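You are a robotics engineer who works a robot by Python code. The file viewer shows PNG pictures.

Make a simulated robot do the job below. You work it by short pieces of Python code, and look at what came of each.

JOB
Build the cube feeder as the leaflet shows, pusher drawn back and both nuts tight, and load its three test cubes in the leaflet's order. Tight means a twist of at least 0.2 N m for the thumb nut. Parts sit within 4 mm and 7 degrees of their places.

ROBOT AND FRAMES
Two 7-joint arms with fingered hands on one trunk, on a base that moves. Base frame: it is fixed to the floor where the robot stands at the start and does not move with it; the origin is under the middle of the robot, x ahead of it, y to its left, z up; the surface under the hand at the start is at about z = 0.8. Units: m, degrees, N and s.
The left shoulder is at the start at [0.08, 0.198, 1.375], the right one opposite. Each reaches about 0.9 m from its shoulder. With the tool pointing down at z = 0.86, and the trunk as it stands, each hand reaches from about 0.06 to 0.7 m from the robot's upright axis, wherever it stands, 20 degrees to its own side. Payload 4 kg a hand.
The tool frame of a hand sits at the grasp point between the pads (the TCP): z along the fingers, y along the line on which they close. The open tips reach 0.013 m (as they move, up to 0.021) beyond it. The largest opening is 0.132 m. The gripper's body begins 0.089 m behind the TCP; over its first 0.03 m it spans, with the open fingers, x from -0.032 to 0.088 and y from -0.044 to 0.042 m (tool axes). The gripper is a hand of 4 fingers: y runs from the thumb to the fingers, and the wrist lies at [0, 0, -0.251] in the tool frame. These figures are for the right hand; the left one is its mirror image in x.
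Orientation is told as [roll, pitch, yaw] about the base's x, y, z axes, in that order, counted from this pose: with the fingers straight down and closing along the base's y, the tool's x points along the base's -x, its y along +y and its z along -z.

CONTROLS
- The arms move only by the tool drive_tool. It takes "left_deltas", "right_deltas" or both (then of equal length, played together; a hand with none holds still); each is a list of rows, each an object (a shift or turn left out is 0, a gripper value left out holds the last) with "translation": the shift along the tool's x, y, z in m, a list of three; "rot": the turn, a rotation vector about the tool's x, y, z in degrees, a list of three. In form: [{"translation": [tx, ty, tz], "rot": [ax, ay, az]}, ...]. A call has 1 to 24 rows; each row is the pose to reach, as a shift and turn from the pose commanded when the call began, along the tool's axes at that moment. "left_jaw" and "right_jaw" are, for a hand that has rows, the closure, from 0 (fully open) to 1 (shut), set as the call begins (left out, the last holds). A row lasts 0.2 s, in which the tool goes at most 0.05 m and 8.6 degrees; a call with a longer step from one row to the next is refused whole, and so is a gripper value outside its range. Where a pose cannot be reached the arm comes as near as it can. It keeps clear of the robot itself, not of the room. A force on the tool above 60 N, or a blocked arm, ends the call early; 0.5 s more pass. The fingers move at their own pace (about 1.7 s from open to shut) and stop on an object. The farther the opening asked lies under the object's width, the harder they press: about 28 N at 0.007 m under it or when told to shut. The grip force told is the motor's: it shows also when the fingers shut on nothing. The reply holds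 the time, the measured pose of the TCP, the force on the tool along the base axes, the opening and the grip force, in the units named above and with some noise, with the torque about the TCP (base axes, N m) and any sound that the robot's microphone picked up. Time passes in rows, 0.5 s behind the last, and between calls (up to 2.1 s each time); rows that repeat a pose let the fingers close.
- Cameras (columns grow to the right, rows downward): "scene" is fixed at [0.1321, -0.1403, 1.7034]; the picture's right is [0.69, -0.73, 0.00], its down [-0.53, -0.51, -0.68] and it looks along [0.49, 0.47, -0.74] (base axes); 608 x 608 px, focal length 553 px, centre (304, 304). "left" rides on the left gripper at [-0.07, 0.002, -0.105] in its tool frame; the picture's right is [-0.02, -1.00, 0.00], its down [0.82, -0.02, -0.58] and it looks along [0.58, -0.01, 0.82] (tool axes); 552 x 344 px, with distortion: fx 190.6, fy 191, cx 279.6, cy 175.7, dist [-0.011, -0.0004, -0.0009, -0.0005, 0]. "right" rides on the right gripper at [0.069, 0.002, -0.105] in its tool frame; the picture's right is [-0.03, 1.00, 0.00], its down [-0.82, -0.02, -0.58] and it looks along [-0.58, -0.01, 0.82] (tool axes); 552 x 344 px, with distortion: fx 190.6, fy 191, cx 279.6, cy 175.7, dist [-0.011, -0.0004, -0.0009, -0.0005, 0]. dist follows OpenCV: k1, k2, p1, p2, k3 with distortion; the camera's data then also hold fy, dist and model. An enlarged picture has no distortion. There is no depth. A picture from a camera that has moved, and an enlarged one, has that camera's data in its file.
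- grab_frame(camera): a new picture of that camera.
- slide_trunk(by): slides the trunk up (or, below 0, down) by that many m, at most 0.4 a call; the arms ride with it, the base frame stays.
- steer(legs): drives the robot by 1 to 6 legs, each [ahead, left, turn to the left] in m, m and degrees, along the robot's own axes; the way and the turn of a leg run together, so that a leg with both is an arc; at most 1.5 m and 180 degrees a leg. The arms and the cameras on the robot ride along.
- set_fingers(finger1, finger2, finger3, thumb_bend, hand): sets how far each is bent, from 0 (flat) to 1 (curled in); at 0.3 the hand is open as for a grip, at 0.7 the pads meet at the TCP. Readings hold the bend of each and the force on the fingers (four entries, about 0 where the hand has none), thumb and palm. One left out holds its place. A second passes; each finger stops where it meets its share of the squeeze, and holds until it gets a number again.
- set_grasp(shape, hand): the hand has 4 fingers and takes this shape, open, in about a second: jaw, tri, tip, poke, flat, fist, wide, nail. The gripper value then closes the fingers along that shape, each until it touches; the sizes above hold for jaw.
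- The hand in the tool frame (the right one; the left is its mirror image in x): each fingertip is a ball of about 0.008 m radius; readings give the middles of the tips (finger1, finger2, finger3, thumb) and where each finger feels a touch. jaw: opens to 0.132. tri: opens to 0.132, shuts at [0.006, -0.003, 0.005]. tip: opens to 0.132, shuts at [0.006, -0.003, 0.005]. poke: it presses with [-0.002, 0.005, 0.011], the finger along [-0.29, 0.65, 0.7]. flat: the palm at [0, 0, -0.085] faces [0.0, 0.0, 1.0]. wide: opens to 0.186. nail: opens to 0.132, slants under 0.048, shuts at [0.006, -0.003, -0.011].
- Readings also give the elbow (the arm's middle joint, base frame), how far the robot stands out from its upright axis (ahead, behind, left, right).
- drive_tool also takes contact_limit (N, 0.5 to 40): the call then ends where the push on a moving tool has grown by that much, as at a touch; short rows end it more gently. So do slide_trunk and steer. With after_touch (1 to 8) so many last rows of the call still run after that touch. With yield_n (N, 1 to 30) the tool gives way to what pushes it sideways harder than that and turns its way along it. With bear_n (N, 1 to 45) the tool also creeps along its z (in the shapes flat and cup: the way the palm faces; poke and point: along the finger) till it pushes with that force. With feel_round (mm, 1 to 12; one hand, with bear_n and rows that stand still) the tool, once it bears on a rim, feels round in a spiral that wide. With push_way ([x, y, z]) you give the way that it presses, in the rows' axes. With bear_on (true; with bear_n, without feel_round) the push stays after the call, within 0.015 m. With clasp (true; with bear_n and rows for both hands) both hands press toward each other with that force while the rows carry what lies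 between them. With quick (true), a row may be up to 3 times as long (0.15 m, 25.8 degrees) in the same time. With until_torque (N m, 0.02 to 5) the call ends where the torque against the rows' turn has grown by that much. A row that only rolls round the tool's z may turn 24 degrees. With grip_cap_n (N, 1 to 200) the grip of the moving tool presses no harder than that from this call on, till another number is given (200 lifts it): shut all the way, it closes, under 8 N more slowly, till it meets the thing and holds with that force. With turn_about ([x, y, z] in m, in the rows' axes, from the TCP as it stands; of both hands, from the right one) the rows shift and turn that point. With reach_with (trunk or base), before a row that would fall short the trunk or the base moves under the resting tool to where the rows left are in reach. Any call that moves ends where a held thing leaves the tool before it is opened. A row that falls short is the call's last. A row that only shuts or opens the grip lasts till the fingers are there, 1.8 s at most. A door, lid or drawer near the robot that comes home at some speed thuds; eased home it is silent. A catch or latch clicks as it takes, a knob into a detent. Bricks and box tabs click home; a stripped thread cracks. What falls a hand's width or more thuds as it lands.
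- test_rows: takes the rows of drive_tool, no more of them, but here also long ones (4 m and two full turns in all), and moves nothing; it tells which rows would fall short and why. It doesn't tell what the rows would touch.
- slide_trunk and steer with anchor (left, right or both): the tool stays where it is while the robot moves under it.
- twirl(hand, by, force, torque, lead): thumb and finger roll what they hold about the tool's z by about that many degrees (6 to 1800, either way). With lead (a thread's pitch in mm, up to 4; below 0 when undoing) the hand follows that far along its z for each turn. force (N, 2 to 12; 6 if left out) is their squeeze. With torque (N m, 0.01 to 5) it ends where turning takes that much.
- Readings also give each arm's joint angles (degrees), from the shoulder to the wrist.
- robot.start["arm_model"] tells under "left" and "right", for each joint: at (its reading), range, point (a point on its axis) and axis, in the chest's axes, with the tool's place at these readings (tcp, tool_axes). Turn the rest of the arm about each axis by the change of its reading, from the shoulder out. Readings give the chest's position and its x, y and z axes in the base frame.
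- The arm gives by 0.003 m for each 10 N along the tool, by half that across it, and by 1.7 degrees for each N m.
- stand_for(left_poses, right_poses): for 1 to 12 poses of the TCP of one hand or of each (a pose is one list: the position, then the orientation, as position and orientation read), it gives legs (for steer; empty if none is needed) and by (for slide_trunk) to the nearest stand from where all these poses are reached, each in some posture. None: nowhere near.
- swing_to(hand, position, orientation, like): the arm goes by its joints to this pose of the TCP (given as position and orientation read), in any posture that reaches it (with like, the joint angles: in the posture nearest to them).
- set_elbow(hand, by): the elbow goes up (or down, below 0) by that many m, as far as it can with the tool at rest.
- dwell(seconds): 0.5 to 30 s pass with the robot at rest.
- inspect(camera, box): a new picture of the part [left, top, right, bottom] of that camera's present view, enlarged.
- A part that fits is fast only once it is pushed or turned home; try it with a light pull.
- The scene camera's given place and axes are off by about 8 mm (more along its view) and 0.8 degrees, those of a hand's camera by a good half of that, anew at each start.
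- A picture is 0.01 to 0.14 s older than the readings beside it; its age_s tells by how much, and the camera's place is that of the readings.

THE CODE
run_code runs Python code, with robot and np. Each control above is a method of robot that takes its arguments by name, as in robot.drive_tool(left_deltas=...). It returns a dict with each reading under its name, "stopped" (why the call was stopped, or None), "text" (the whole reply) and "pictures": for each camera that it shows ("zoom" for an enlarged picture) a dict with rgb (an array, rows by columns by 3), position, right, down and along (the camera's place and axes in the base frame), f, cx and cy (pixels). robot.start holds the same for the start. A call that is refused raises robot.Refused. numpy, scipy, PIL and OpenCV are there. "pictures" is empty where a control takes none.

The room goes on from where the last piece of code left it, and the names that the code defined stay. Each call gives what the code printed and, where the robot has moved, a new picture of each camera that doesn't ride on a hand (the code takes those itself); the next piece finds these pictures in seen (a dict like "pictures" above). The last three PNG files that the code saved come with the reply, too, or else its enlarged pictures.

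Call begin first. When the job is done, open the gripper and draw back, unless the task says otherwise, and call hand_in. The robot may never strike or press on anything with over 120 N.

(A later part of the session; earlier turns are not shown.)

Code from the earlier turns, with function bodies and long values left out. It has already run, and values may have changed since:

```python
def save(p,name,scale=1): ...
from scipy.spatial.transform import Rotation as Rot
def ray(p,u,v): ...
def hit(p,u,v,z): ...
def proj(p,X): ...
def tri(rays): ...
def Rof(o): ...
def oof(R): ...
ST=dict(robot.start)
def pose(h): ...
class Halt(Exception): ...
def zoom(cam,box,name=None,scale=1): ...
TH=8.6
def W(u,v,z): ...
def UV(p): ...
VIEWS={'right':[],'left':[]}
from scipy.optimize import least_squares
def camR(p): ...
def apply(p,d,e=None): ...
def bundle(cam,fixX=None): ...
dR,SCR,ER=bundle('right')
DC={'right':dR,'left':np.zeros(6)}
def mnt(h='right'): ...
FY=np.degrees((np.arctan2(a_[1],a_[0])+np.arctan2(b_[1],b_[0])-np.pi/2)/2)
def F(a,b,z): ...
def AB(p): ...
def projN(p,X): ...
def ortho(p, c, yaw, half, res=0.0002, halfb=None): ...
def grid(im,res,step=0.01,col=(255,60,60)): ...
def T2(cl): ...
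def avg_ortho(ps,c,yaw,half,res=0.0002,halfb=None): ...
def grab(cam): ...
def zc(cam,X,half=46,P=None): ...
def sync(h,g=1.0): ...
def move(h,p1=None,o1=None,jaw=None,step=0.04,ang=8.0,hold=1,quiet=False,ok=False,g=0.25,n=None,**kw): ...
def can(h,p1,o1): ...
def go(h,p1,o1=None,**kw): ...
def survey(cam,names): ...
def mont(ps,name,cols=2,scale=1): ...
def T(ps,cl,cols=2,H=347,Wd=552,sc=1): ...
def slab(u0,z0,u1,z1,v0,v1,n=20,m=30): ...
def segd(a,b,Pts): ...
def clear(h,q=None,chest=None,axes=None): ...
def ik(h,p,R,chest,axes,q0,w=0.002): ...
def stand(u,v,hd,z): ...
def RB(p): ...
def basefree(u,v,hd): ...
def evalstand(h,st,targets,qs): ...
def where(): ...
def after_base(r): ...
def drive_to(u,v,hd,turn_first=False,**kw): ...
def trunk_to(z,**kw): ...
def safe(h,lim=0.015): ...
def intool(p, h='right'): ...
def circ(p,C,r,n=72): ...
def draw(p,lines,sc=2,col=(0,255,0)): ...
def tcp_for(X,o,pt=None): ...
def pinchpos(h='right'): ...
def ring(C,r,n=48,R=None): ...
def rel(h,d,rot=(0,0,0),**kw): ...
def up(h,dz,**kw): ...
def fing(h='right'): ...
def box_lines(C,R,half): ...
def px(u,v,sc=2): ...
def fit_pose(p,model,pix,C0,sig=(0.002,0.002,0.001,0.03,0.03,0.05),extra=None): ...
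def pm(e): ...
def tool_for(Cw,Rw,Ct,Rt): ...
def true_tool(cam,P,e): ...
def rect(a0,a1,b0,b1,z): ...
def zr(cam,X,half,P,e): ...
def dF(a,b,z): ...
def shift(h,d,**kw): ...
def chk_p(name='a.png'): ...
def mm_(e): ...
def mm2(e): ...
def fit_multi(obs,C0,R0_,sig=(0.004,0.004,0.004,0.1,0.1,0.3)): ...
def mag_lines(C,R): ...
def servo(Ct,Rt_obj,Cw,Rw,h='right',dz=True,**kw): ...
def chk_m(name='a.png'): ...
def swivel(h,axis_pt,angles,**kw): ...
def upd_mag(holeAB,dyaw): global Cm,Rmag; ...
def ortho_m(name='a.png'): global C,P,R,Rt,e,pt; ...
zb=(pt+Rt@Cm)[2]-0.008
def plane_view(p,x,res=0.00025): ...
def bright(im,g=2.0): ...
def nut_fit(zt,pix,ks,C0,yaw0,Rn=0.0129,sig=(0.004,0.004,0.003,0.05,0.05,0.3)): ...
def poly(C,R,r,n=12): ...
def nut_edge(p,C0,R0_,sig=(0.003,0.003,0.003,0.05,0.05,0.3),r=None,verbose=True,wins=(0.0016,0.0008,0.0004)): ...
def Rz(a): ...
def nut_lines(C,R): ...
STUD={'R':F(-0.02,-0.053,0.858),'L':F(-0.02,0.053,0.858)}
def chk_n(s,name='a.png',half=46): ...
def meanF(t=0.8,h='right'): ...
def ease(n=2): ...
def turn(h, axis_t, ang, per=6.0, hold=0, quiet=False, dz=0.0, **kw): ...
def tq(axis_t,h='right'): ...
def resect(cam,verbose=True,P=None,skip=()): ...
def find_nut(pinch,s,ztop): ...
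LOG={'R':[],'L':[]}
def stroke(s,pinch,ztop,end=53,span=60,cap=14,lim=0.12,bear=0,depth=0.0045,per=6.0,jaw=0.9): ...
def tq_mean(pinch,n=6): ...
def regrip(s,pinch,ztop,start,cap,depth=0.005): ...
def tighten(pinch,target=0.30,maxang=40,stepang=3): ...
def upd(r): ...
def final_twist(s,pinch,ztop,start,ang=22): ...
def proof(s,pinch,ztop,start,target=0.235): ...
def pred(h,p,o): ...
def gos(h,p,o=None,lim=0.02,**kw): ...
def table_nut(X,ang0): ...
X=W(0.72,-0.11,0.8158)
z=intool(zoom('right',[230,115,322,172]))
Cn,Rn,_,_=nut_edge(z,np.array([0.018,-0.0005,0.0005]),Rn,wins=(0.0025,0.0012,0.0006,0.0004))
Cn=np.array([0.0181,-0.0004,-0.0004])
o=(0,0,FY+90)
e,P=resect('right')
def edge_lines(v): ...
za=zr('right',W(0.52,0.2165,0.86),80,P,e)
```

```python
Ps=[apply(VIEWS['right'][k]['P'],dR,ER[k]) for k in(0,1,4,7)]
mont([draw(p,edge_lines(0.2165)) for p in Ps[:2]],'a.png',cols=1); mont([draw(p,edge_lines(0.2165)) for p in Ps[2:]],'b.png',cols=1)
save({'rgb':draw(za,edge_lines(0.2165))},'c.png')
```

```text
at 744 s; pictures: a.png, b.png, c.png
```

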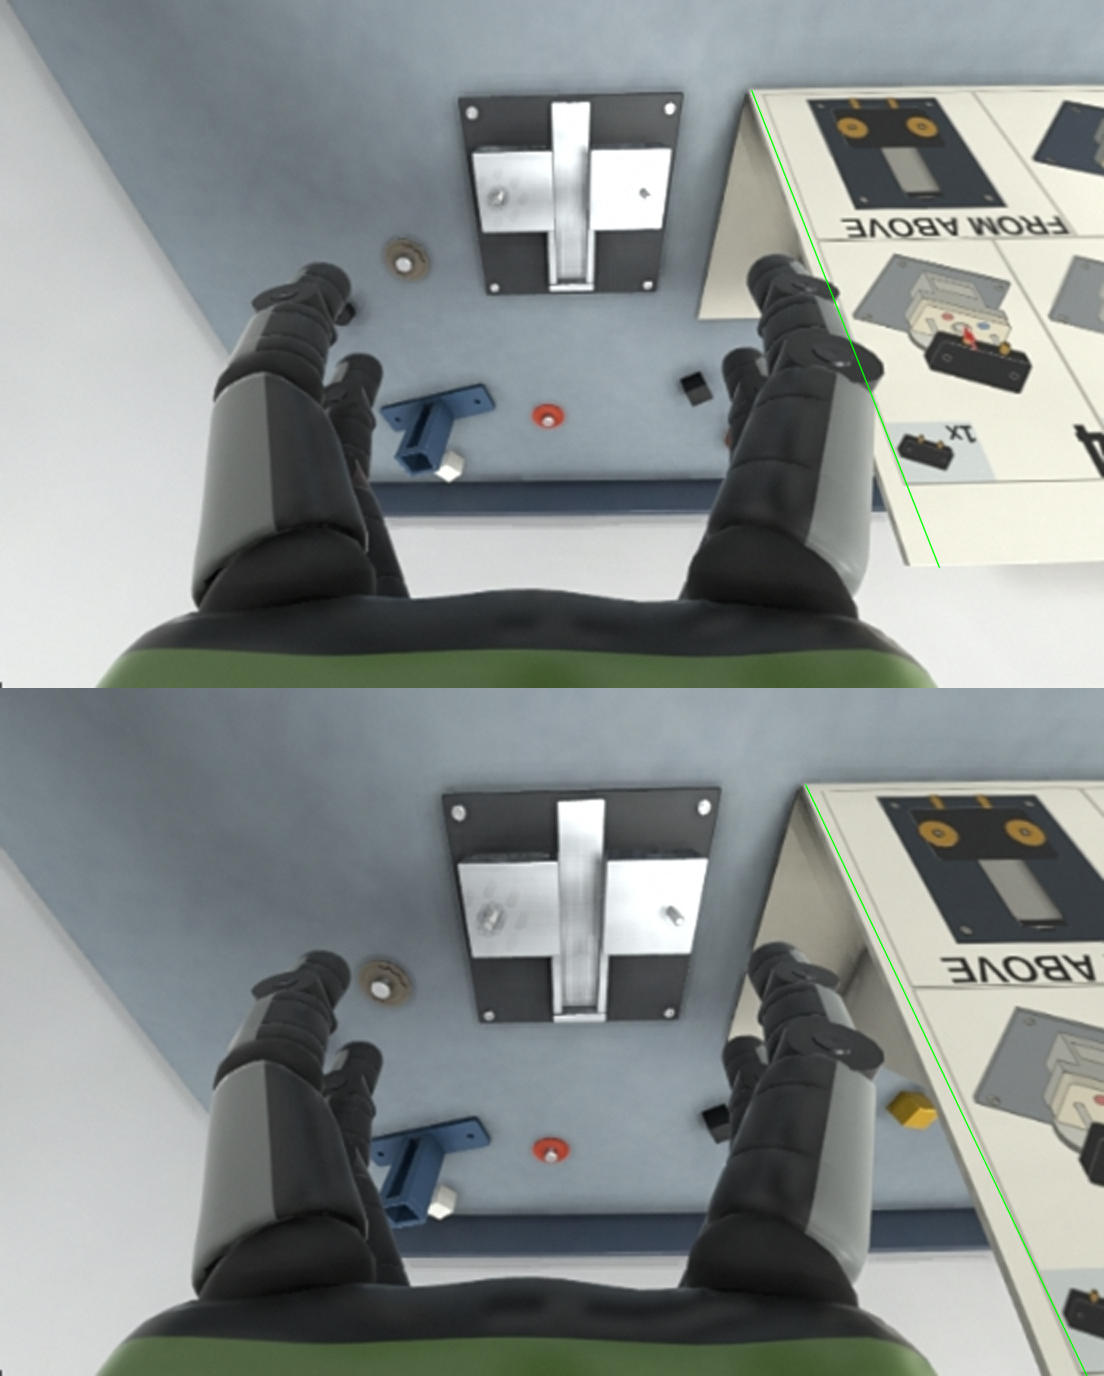

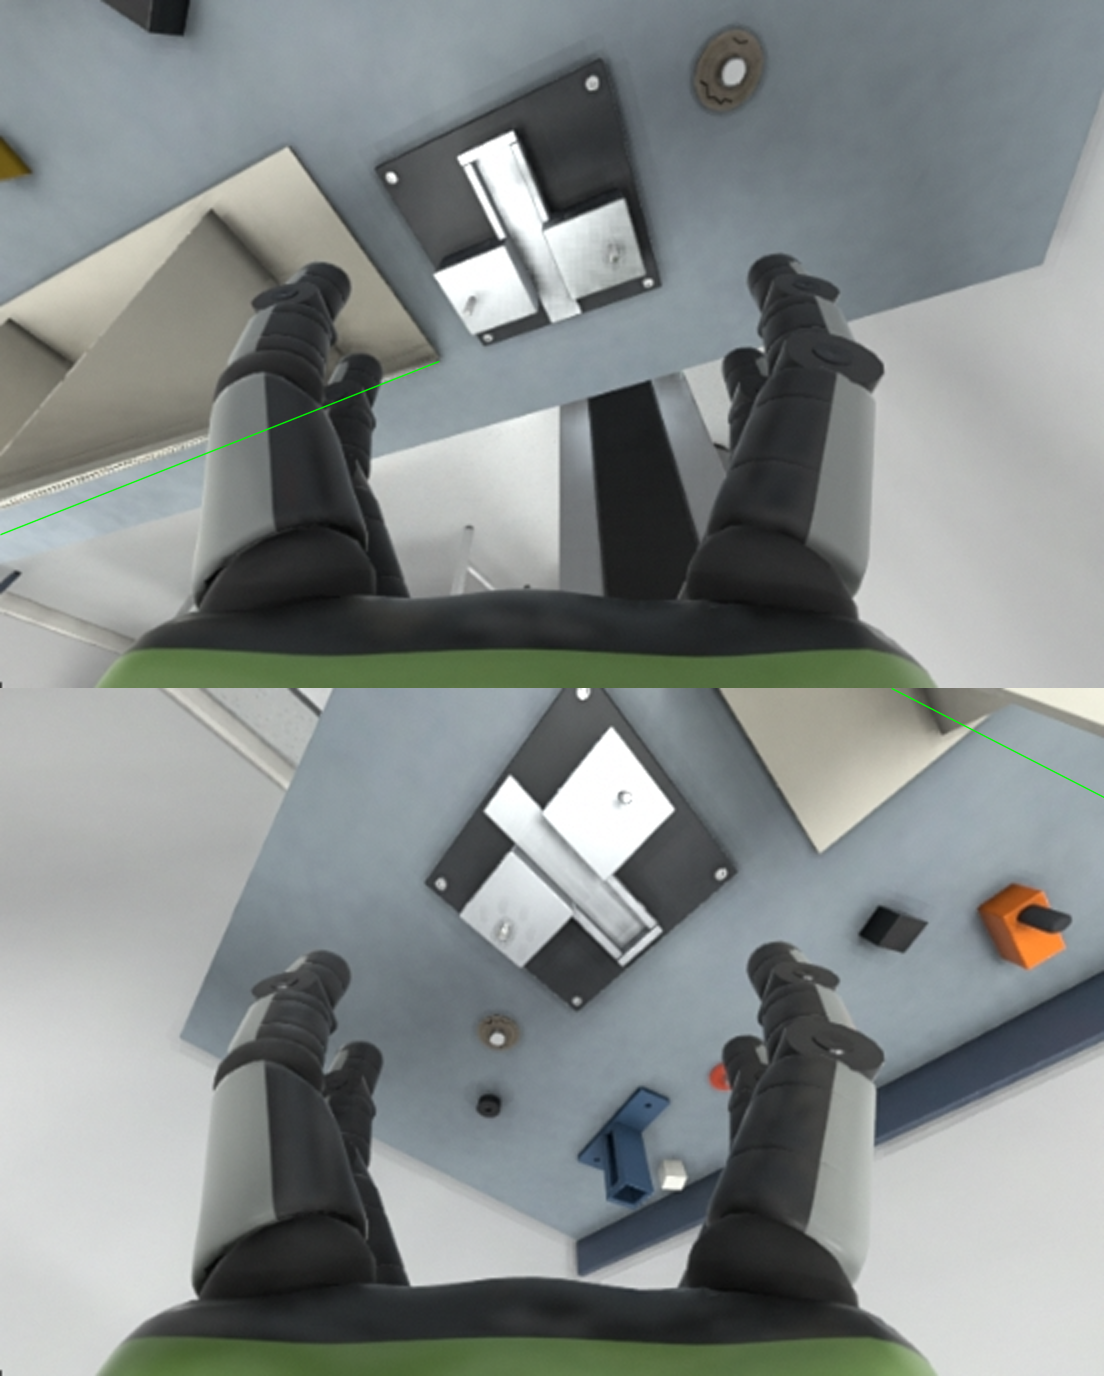

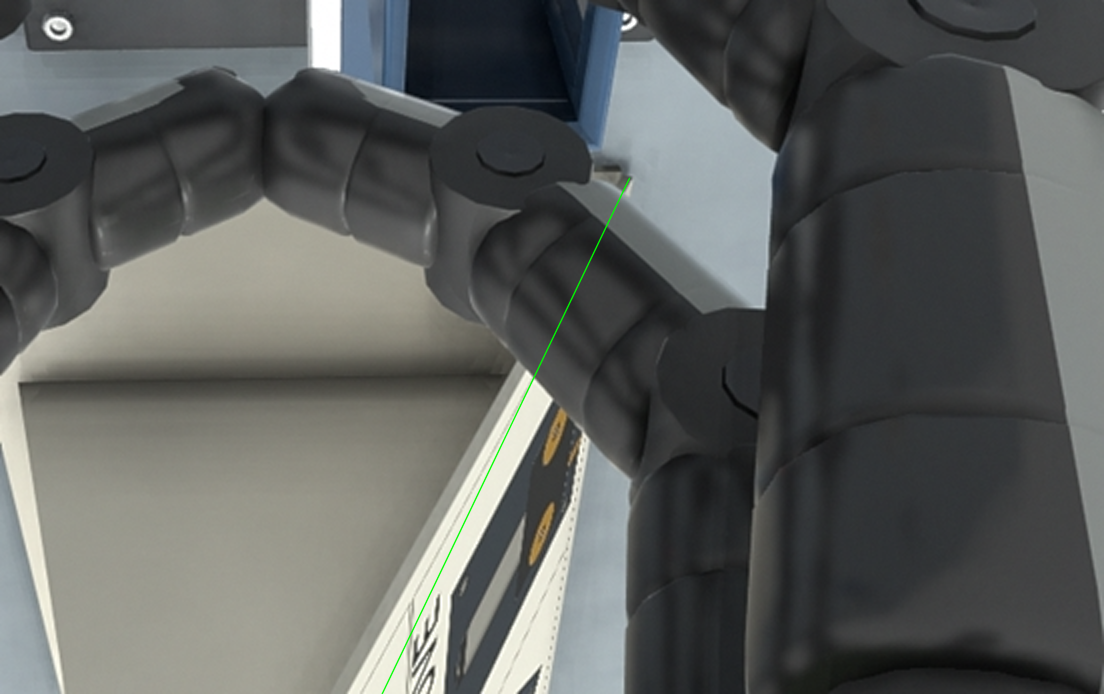

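```python
obsE=[(Ps[0],908,564),(Ps[0],876,462),(Ps[0],798,235),(Ps[0],749,92),(Ps[1],1046,686),(Ps[1],930,412),(Ps[1],803,98),(Ps[2],0,505),(Ps[2],205,441),(Ps[2],439,359),(Ps[3],1102,46),(Ps[3],1010,12),(za,343,692),(za,524,375)]
def resE(x):
    A=W(x[0],x[1],0.8); B=W(x[2],x[3],1.05); out=[]
    for p,u,v in obsE:
        o_,d_=ray(p,*px(u,v)); n=np.cross(d_,B-A); out.append((A-o_)@n/np.linalg.norm(n))
    return np.array(out)*1e3
s=least_squares(resE,[0.488,0.2165,0.63,0.2165]); print(s.x,s.fun.round(1))
A=W(s.x[0],s.x[1],0.8); B=W(s.x[2],s.x[3],1.05); o_,d_=ray(Ps[0],*px(908,564)); Xtop,_=tri([(o_,d_),(A,(B-A)/np.linalg.norm(B-A))]); print('top',UV(Xtop))
uT,vT,zT=UV(Xtop); vE=min(s.x[1],s.x[3])-0.001
OBS=np.vstack([slab(s.x[0],0.8,uT,zT+0.002,vE,0.635,60,40),slab(0.68,0.8,0.58,0.97,0.26,0.6),slab(0.72,0.8,0.87,1.06,0.575,1.02),slab(0.91,0.8,0.82,0.97,0.575,1.02)])
def hand_clear(p,R):
    Q=(OBS-p)@R
    def boxd(lo,hi): return np.linalg.norm(np.maximum(np.maximum(np.array(lo)-Q,Q-np.array(hi)),0),axis=1).min()
    return np.round([boxd([-0.029,-0.058,-0.06],[0.029,0.058,0.013]),boxd([-0.035,-0.046,-0.138],[0.035,0.046,-0.06]),boxd([-0.032,-0.044,-0.119],[0.088,0.044,-0.089]),segd(p-0.138*R[:,2],p-0.26*R[:,2],OBS)-0.06],3)
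for yw in(55,60,90,120,125):
    print(yw,[hand_clear(tcp_for(STUD['L']+[0,0,dz],(0,0,FY+yw),Cn),Rof([0,0,FY+yw])) for dz in(0.003,0.04,0.10)])
```

```text
[0.4891 0.2151 0.6282 0.2109] [ 0.7  1.1  0.2  0.  -0.2 -1.7  0.5 -0.6  1.  -0.7 -0.4 -0.5 -0.7  1.3]
top [0.6355 0.2109 1.0636]
55 [array([0.   , 0.009, 0.021, 0.007]), array([0.005, 0.021, 0.032, 0.018]), array([0.022, 0.039, 0.05 , 0.04 ])]
60 [array([0.002, 0.012, 0.023, 0.007]), array([0.009, 0.022, 0.033, 0.018]), array([0.024, 0.038, 0.049, 0.04 ])]
90 [array([0.025, 0.019, 0.022, 0.01 ]), array([0.025, 0.019, 0.022, 0.022]), array([0.025, 0.023, 0.036, 0.046])]
120 [array([0.011, 0.003, 0.011, 0.017]), array([0.002, 0.013, 0.027, 0.03 ]), array([0.002, 0.039, 0.053, 0.054])]
125 [array([0.008, 0.002, 0.015, 0.018]), array([0.   , 0.017, 0.03 , 0.031]), array([0.001, 0.041, 0.055, 0.055])]
at 744 s; pictures: none, as the robot has not moved
```

```python
def safeL():
    c,w,wr=clear('right'); hc=hand_clear(*pose('right')); print('   arm',c[:4].min(),'hand',hc)
    if min(c[:4].min(),hc.min())<0.005: raise Halt('too close')
o=(0,0,FY+92); Rw=Rof(o)
go('right',tcp_for(STUD['L']+[0,0,0.105],o,Cn),o,step=0.01,hold=2,contact_limit=3,quiet=True); safeL()
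go('right',tcp_for(STUD['L']+[0,0,0.06],o,Cn),o,step=0.006,hold=3,contact_limit=3,quiet=True); safeL()
servo(Cn,np.eye(3),STUD['L']+[0,0,0.052],Rw,contact_limit=3); safeL()
c=chk_n('L'); save(grab('right'),'b.png',2)
```

```text
arm 0.123 hand [0.023 0.026 0.04  0.05 ]
   arm 0.088 hand [0.025 0.019 0.024 0.03 ]
   resect [1, 2] mm [ 0.73 -0.83 -0.35] deg [-0.04 -0.06  0.04] cost 1.9
   obj [-0.0191  0.0506  0.917 ] [ -0.14   0.32 100.6 ] err mm [-1.2  2.2 -6.9]
   arm 0.082 hand [0.023 0.016 0.021 0.026]
   resect [1, 2] mm [0.95 0.41 0.29] deg [ 0.02 -0.04 -0.04] cost 1.5
nut top [-0.0201  0.0529  0.91  ] [  0.18  -0.01 100.64]
at 753 s; pictures: scene, a.png, b.png
```

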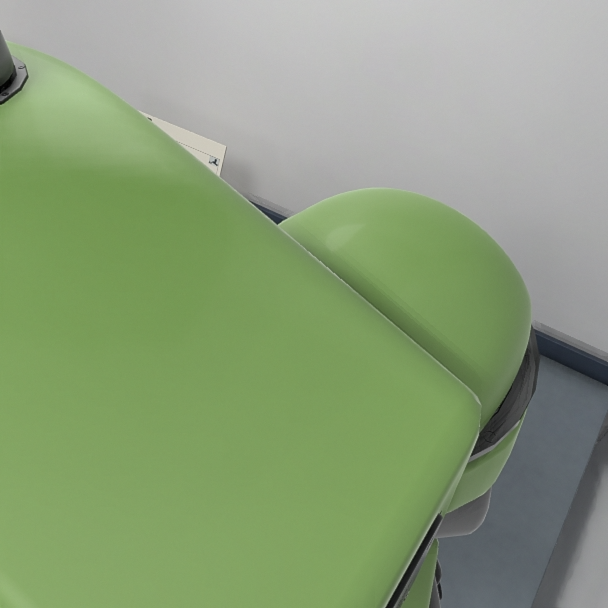

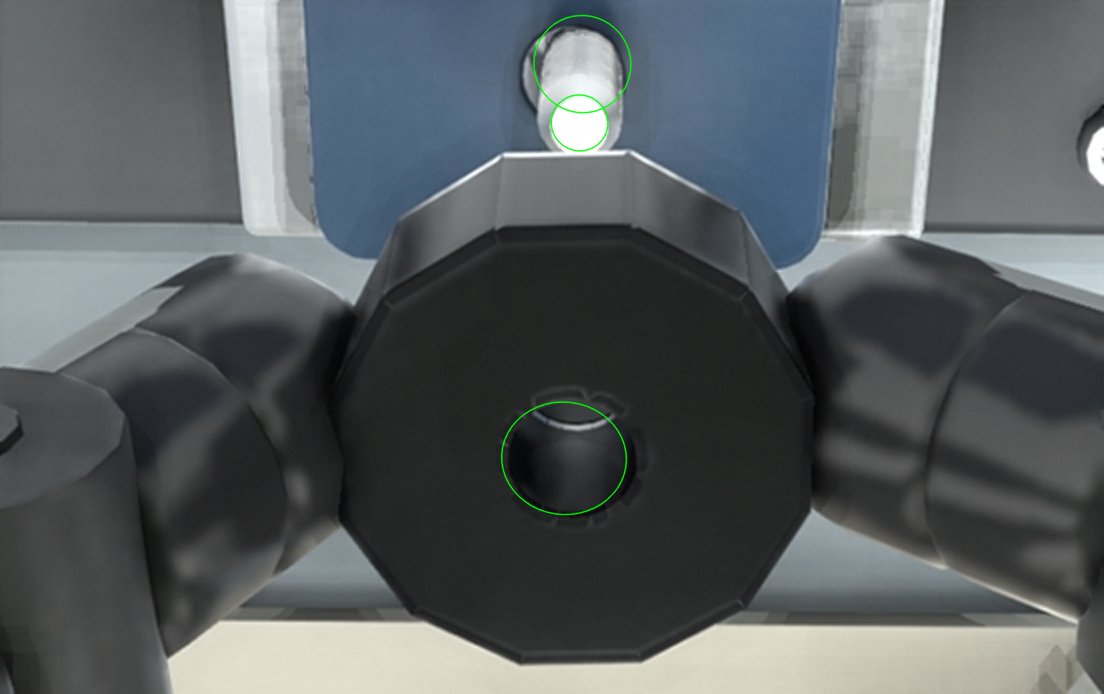

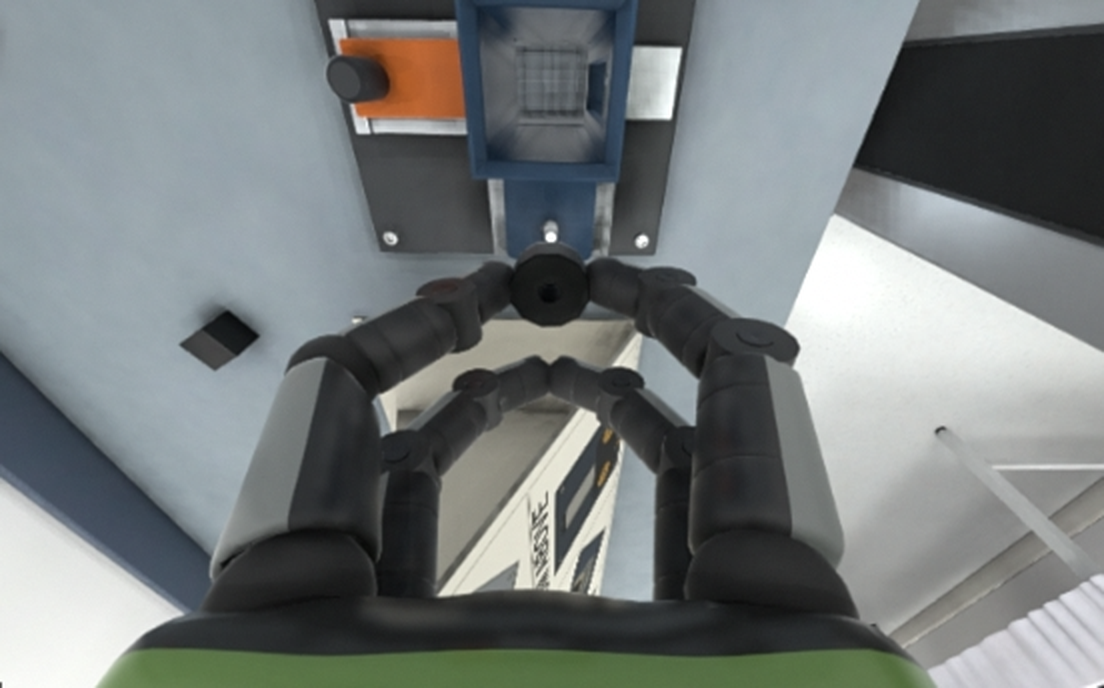

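```python
Cn=np.array([0.0181,0.0,-0.0004])
servo(Cn,np.eye(3),STUD['L']+[0,0,0.022],Rw,contact_limit=3,step=0.004); safeL()
servo(Cn,np.eye(3),STUD['L']+[0,0,0.019],Rw,contact_limit=3); c=chk_n('L','b.png')
d=dF(-0.02-c[0],0.053-c[1],0)
if np.linalg.norm(d)>0.0004: shift('right',d,hold=2,quiet=True)
r=shift('right',[0,0,-0.0135],step=0.0006,hold=0,contact_limit=2.5,ok=True)
print(meanF()); c=chk_n('L'); safeL()
```

```text
resect [1, 2] mm [0.95 0.41 0.3 ] deg [ 0.02 -0.04 -0.04] cost 1.5
   obj [-0.0205  0.0529  0.91  ] [  0.18  -0.01 100.64] err mm [  0.5   0.2 -30. ]
   arm 0.064 hand [0.023 0.016 0.019 0.015]
   resect [1, 2] mm [ 0.85  0.89 -0.23] deg [ 0.03 -0.03 -0.04] cost 1.8
   obj [-0.02    0.054   0.8794] [ -0.1   -0.25 100.64] err mm [ 0.1 -0.9 -2.5]
   resect [2] mm [ 0.23 -0.21  0.01] deg [-0.01 -0.01 -0.01] cost 0.1
nut top [-0.0209  0.0523  0.8781] [ -0.1   -0.25 100.71]
right t 762.6 stop stopped in row 23 (right hand): the force on the tool changed by as much as was asked; the commanded pose now lies on the row's line, as far along as the tool got pos [0.518, 0.2371, 0.8657] ori [0.1, -0.2, 100.6] F [0.6, -1.2, -0.9] M [-0.01, 0.0, 0.03] w 0.0179 g 13.7
    right joints allow a turn about the tool's z of: [180.0, -170.0] | stopped in row 23 (right hand): the force on the tool changed by as much as was asked; the commanded pose now lies on the row's line, as far along as the tool got
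[ 0.6  -1.3   1.08]
   resect [2] mm [0.72 0.4  0.56] deg [ 0.03 -0.04 -0.01] cost 1.2
nut top [-0.0203  0.0525  0.8665] [ -0.13  -0.22 100.67]
   arm 0.057 hand [0.024 0.017 0.02  0.011]
at 763 s; pictures: scene, b.png, a.png
```

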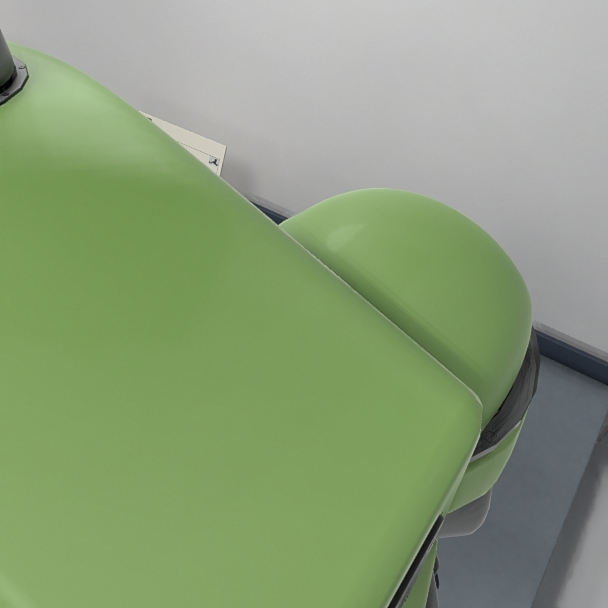

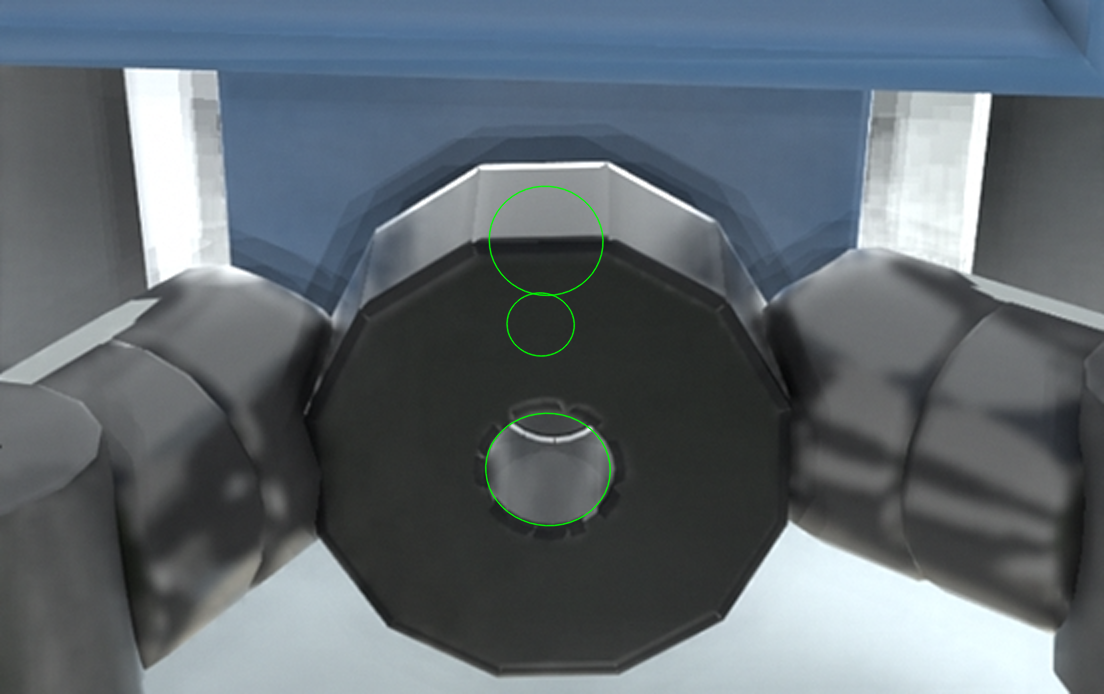

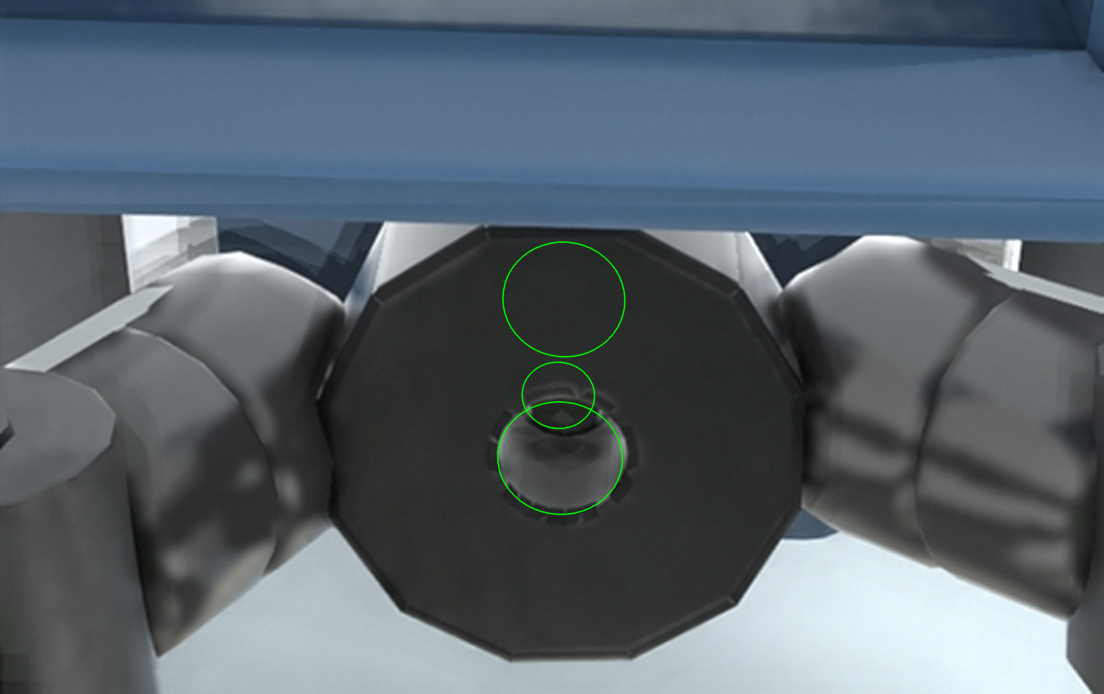

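```python
def nut_outer(p,C0,R0_,sig):
    q=dict(p); q['rgb']=255-p['rgb']
    C,R,med,n=nut_edge(q,C0+[0,0,0.0006],R0_,sig=sig,r=0.013,verbose=False,wins=(0.0022,0.001,0.0005)); return C-[0,0,0.0006],R,med,n
def find_nut(pinch,s,ztop):
    e,P=resect('right',False); pt,Rt=true_tool('right',P,e)
    S=Rt.T@(np.array([STUD[s][0],STUD[s][1],ztop])-pt)
    u,v=proj(intool(P),S); z=intool(zoom('right',[round(u)-46,round(v)-28,round(u)+46,round(v)+29]))
    best=None
    for a in(0,7.5,15,22.5):
        c=nut_outer(z,S,Rz(a),(0.002,0.002,0.0005,0.005,0.005,0.3)) if s=='L' else nut_edge(z,S,Rz(a),sig=(0.002,0.002,0.001,0.02,0.02,0.3),verbose=False)
        sc=c[2]+ (60-c[3])*0.02
        if best is None or sc<best[0]: best=(sc,c)
    C,R,med,n=best[1]
    o=pt+Rt@z['position']; d=pt+Rt@C-o; t=((STUD[s]-o)[:2]@d[:2])/(d[:2]@d[:2]); X=o+t*d
    out=dict(C=Rt.T@(X-pt),Cfit=C,z=X[2],zfit=(pt+Rt@C)[2],ang=Rot.from_matrix(R).as_euler('zyx',degrees=True)[0]%30,med=med,n=n,yaw=oof(Rt)[2]-FY,tilt=oof(Rt)[:2],img=z,R=R)
    if s=='L':   # steep view: take the height from the pitch, the place from the picture
        out['C']=hit(z,*projN(z,C),S[2])
    return out
PN1=np.array([0.018,-0.0002,0.0])
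ease(2)
turn('right',PN1,-13,per=4,hold=1,bear_n=2,quiet=True); safeL()
r=turn('right',PN1,30,per=5,hold=2,bear_n=2.5,until_torque=0.15); print(ST.get('right_mean force'),tq(PN1)); safeL()
move('right',jaw=0.73,hold=3,g=0,quiet=True); shift('right',[0,0,0.001],quiet=True)
m=find_nut(PN1,'L',0.8655); print({k:v for k,v in m.items() if k not in('img','R')})
save({'rgb':bright(draw(m['img'],nut_lines(m['Cfit'],m['R'])),1.5)},'a.png'); save(grab('right'),'b.png',2)
```

```text
F [ 1.01 -1.47  0.81]
   F [-0.39  0.61  1.27]
   arm 0.058 hand [0.019 0.007 0.011 0.013]
right t 769.0 stop None pos [0.5247, 0.2372, 0.8652] ori [0.3, 0.2, 83.7] F [0.6, -1.2, 2.7] M [-0.07, 0.03, -0.01] w 0.0181 g 14.3
    right joints allow a turn about the tool's z of: [160.0, -190.0]
[0.14, -1.33, 2.31] -0.022879582836938275
   arm 0.05 hand [0.014 0.018 0.025 0.007]
{'C': array([ 0.0186,  0.0001, -0.0007]), 'Cfit': array([ 0.0187,  0.0002, -0.001 ]), 'z': np.float64(0.8657178649519788), 'zfit': np.float64(0.8657903461431874), 'ang': np.float64(14.764788283736232), 'med': np.float64(0.1733456823993833), 'n': np.int64(60), 'yaw': np.float64(75.1100826246054), 'tilt': array([0.2605, 0.1759])}
at 771 s; pictures: scene, a.png, b.png
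```

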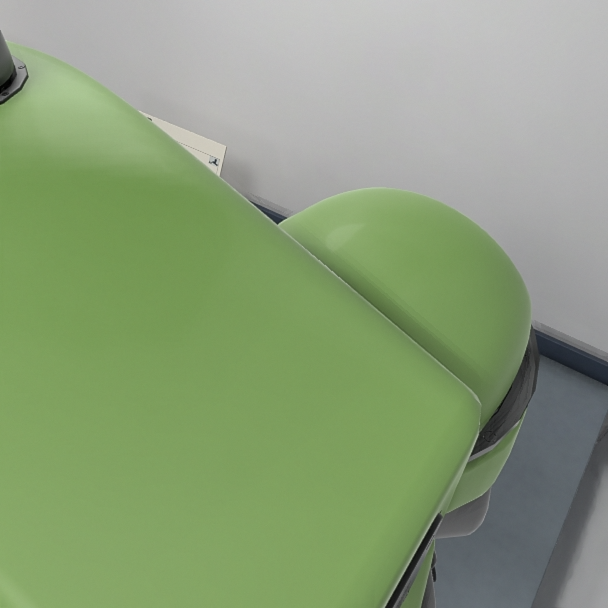

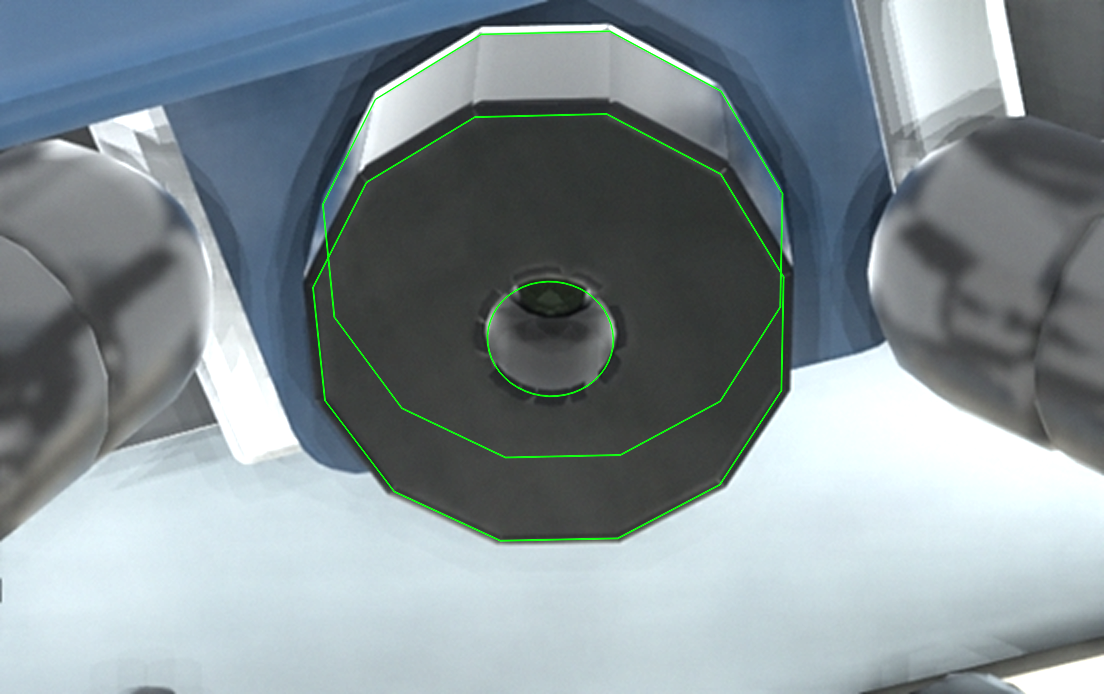

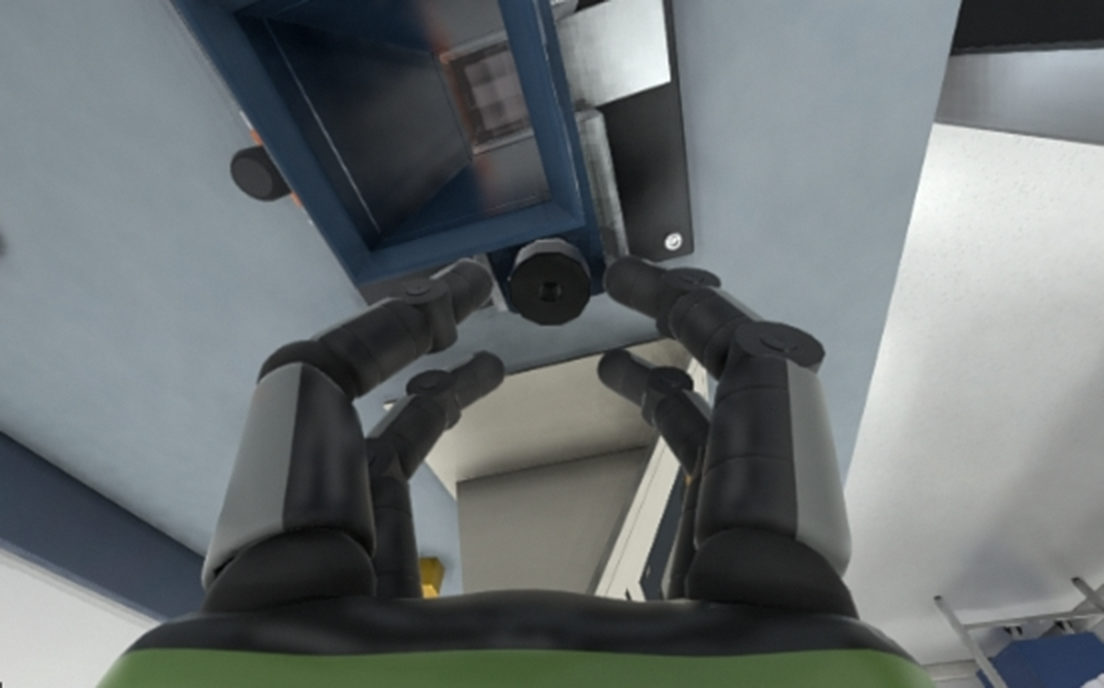

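```python
def zL(): return max(0.8657-sum(t for _,t in LOG['L'])/360*0.001,0.8612)
for k in range(7):
    m,r=stroke('L',PN1,zL(),end=75,span=30,bear=2.0,per=5); 
    if r['stopped']: break
safeL()
for k in range(4):
    shift('right',[0,0,0.001],hold=3,quiet=True); print(ST['right_mean force'],ST['right_position'])
    if ST['right_mean force'][2]<-2: break
shift('right',[0,0,-0.001*k],hold=1,quiet=True)
save({'rgb':bright(draw(m['img'],nut_lines(m['Cfit'],m['R'])),1.5)},'a.png')
```

```text
L 0 top z 0.8665 0.8672 d [-0.6  0.6  1.4] tilt [0.3 0.2] ang 15.0 turned 30 F0 [0.05, -0.24, 0.03] F1 [0.57, -0.58, 1.9] tq 0.078 ff [14.1, 0.0, 0.1, 0.1, 14.6]
L 1 top z 0.8662 0.8671 d [-0.4 -0.6  0.5] tilt [ 0.1 -0.1] ang 13.9 turned 31 F0 [-0.15, 0.17, 0.02] F1 [0.9, 0.26, 1.53] tq 0.006 ff [12.5, 0.0, 0.1, 0.0, 13.4]
L 2 top z 0.8654 0.8663 d [ 0.7 -0.4 -1.8] tilt [ 0.3 -0.2] ang 12.5 turned 32 F0 [-0.15, 0.04, 0.11] F1 [1.31, -1.01, 1.47] tq 0.046 ff [12.5, 0.0, 0.0, 0.1, 13.7]
L 3 top z 0.8656 0.8661 d [ 0.3 -0.5 -0.3] tilt [-0.2  0.2] ang 13.4 turned 31 F0 [0.1, -0.05, 0.17] F1 [-0.49, -1.01, 1.98] tq 0.067 ff [13.4, 0.1, 0.0, 0.0, 14.3]
L 4 top z 0.8662 0.8672 d [-0.9 -0.2  0.8] tilt [-0.2  0.3] ang 13.5 turned 31 F0 [0.26, 0.0, -0.06] F1 [1.08, -1.08, 1.63] tq 0.02 ff [13.1, 0.1, 0.0, 0.0, 14.4]
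L 5 top z 0.8657 0.8665 d [-0.4  0.1 -0.7] tilt [ 0.2 -0.1] ang 14.2 turned 30 F0 [-0.27, -0.29, -0.04] F1 [0.31, -1.97, 1.97] tq 0.044 ff [13.0, 0.1, 0.1, 0.0, 13.6]
L 6 top z 0.8661 0.8669 d [-0.4  0.4 -1.5] tilt [0.1 0.1] ang 13.0 turned 31 F0 [-0.74, -0.42, 0.42] F1 [0.17, -1.27, 2.52] tq 0.032 ff [12.8, 0.0, 0.1, 0.0, 13.5]
   arm 0.051 hand [0.013 0.017 0.024 0.007]
[0.66, -1.48, 0.57] [0.5236, 0.2377, 0.8641]
[0.41, -1.59, 0.2] [0.5236, 0.2377, 0.8641]
[0.03, -1.35, -0.13] [0.5219, 0.2379, 0.8655]
[0.04, -0.92, -3.54] [0.5226, 0.2374, 0.8662]
at 822 s; pictures: scene, a.png
```

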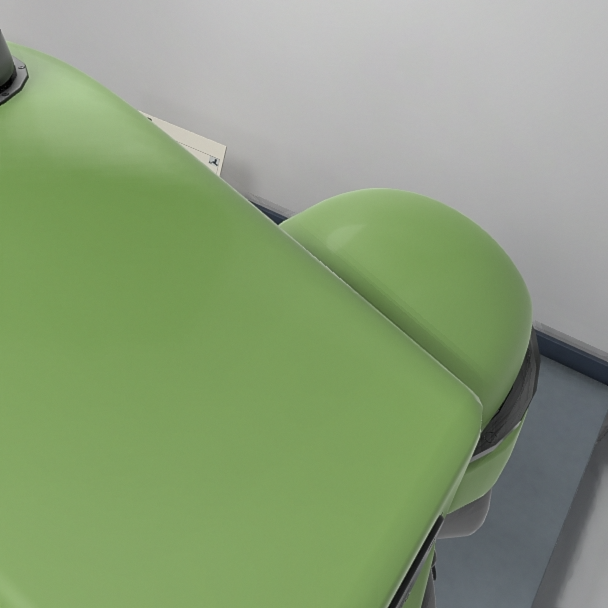

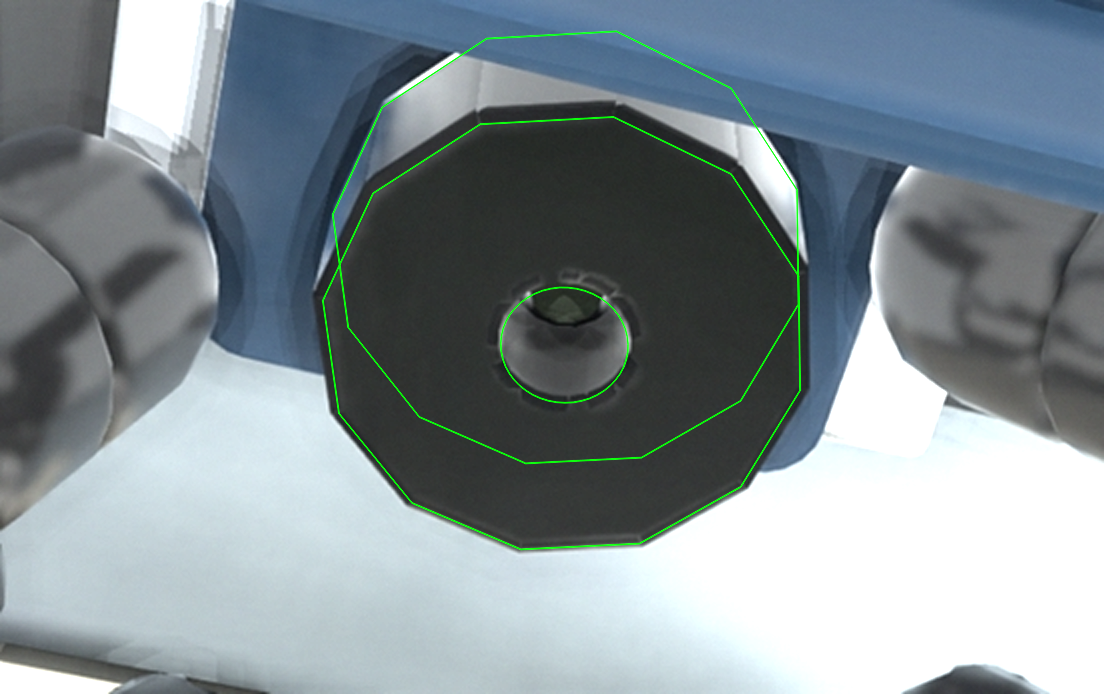

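```python
for k in range(10):
    m,r=stroke('L',PN1,zL()+0.0003,end=75,span=30,bear=2.0,per=5); 
    if r['stopped']: break
safeL()
for k in range(4):
    shift('right',[0,0,0.001],hold=3,quiet=True); print(ST['right_mean force'],ST['right_position'])
    if ST['right_mean force'][2]<-2: break
shift('right',[0,0,-0.001*k],hold=1,quiet=True)
save({'rgb':bright(draw(m['img'],nut_lines(m['Cfit'],m['R'])),1.5)},'a.png')
```

```text
L 7 top z 0.8659 0.8666 d [-0.1  0.   0.2] tilt [-0.2  0. ] ang 13.1 turned 30 F0 [-0.17, 0.21, 0.09] F1 [0.16, -1.29, 2.46] tq 0.011 ff [13.7, 0.0, 0.0, 0.0, 14.1]
L 8 top z 0.8654 0.8653 d [ 0.3 -0.2 -1.6] tilt [ 0.2 -0.1] ang 12.0 turned 32 F0 [-0.46, -0.01, 0.11] F1 [0.59, -1.79, 2.37] tq 0.037 ff [13.2, 0.0, 0.1, 0.0, 14.2]
L 9 top z 0.8654 0.8657 d [0.3 0.1 0.5] tilt [ 0.1 -0.2] ang 13.5 turned 30 F0 [-0.04, 0.06, -0.11] F1 [0.36, -1.36, 1.85] tq 0.009 ff [13.0, 0.0, 0.0, 0.0, 14.1]
L 10 top z 0.8653 0.8652 d [ 1.3  0.6 -0.5] tilt [-0.2  0. ] ang 12.6 turned 33 F0 [0.04, 0.04, 0.17] F1 [0.77, -1.85, 1.68] tq 0.048 ff [14.1, 0.1, 0.0, 0.0, 14.9]
L 11 top z 0.8658 0.8669 d [-0.4 -0.4  2.6] tilt [0. 0.] ang 13.9 turned 31 F0 [0.3, 0.23, 0.15] F1 [0.57, -1.23, 2.07] tq 0.045 ff [12.2, 0.1, 0.0, 0.0, 13.0]
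L 12 top z 0.8652 0.8658 d [-0.7 -0.7 -1.7] tilt [ 0.2 -0.4] ang 12.5 turned 32 F0 [-0.35, -0.09, -0.05] F1 [0.73, -2.44, 2.41] tq 0.019 ff [13.6, 0.1, 0.0, 0.0, 14.2]
L 13 top z 0.8651 0.8657 d [ 0.8  0.5 -1.2] tilt [-0.   0.2] ang 13.6 turned 31 F0 [-0.57, 0.01, 0.13] F1 [-0.69, -0.64, 1.59] tq 0.047 ff [12.9, 0.0, 0.1, 0.1, 13.2]
L 14 top z 0.8647 0.8652 d [-0.3 -0.9 -1.4] tilt [-0.2  0.1] ang 13.4 turned 31 F0 [-0.77, -0.01, 0.0] F1 [0.32, -1.97, 2.73] tq 0.032 ff [12.6, 0.0, 0.1, 0.0, 13.2]
L 15 top z 0.8648 0.8654 d [-0.1  1.3 -0.2] tilt [0.2 0. ] ang 13.5 turned 31 F0 [-0.62, 0.28, 0.16] F1 [-0.6, 1.16, 2.06] tq 0.019 ff [13.2, 0.0, 0.0, 0.0, 12.1]
L 16 top z 0.8645 0.8649 d [ 0.2 -0.6 -1.2] tilt [-0.1 -0.1] ang 14.3 turned 30 F0 [-1.04, -0.42, -0.08] F1 [-1.28, -1.83, 2.42] tq 0.043 ff [12.7, 0.0, 0.0, 0.0, 12.5]
   arm 0.052 hand [0.014 0.018 0.025 0.008]
[-0.38, -1.65, 1.85] [0.5224, 0.237, 0.8649]
[-1.76, -0.95, 0.19] [0.5237, 0.2372, 0.8652]
[-0.6, -0.96, -0.2] [0.5234, 0.2372, 0.8654]
[-2.73, -0.51, -1.91] [0.5241, 0.2375, 0.8656]
at 895 s; pictures: scene, a.png
```

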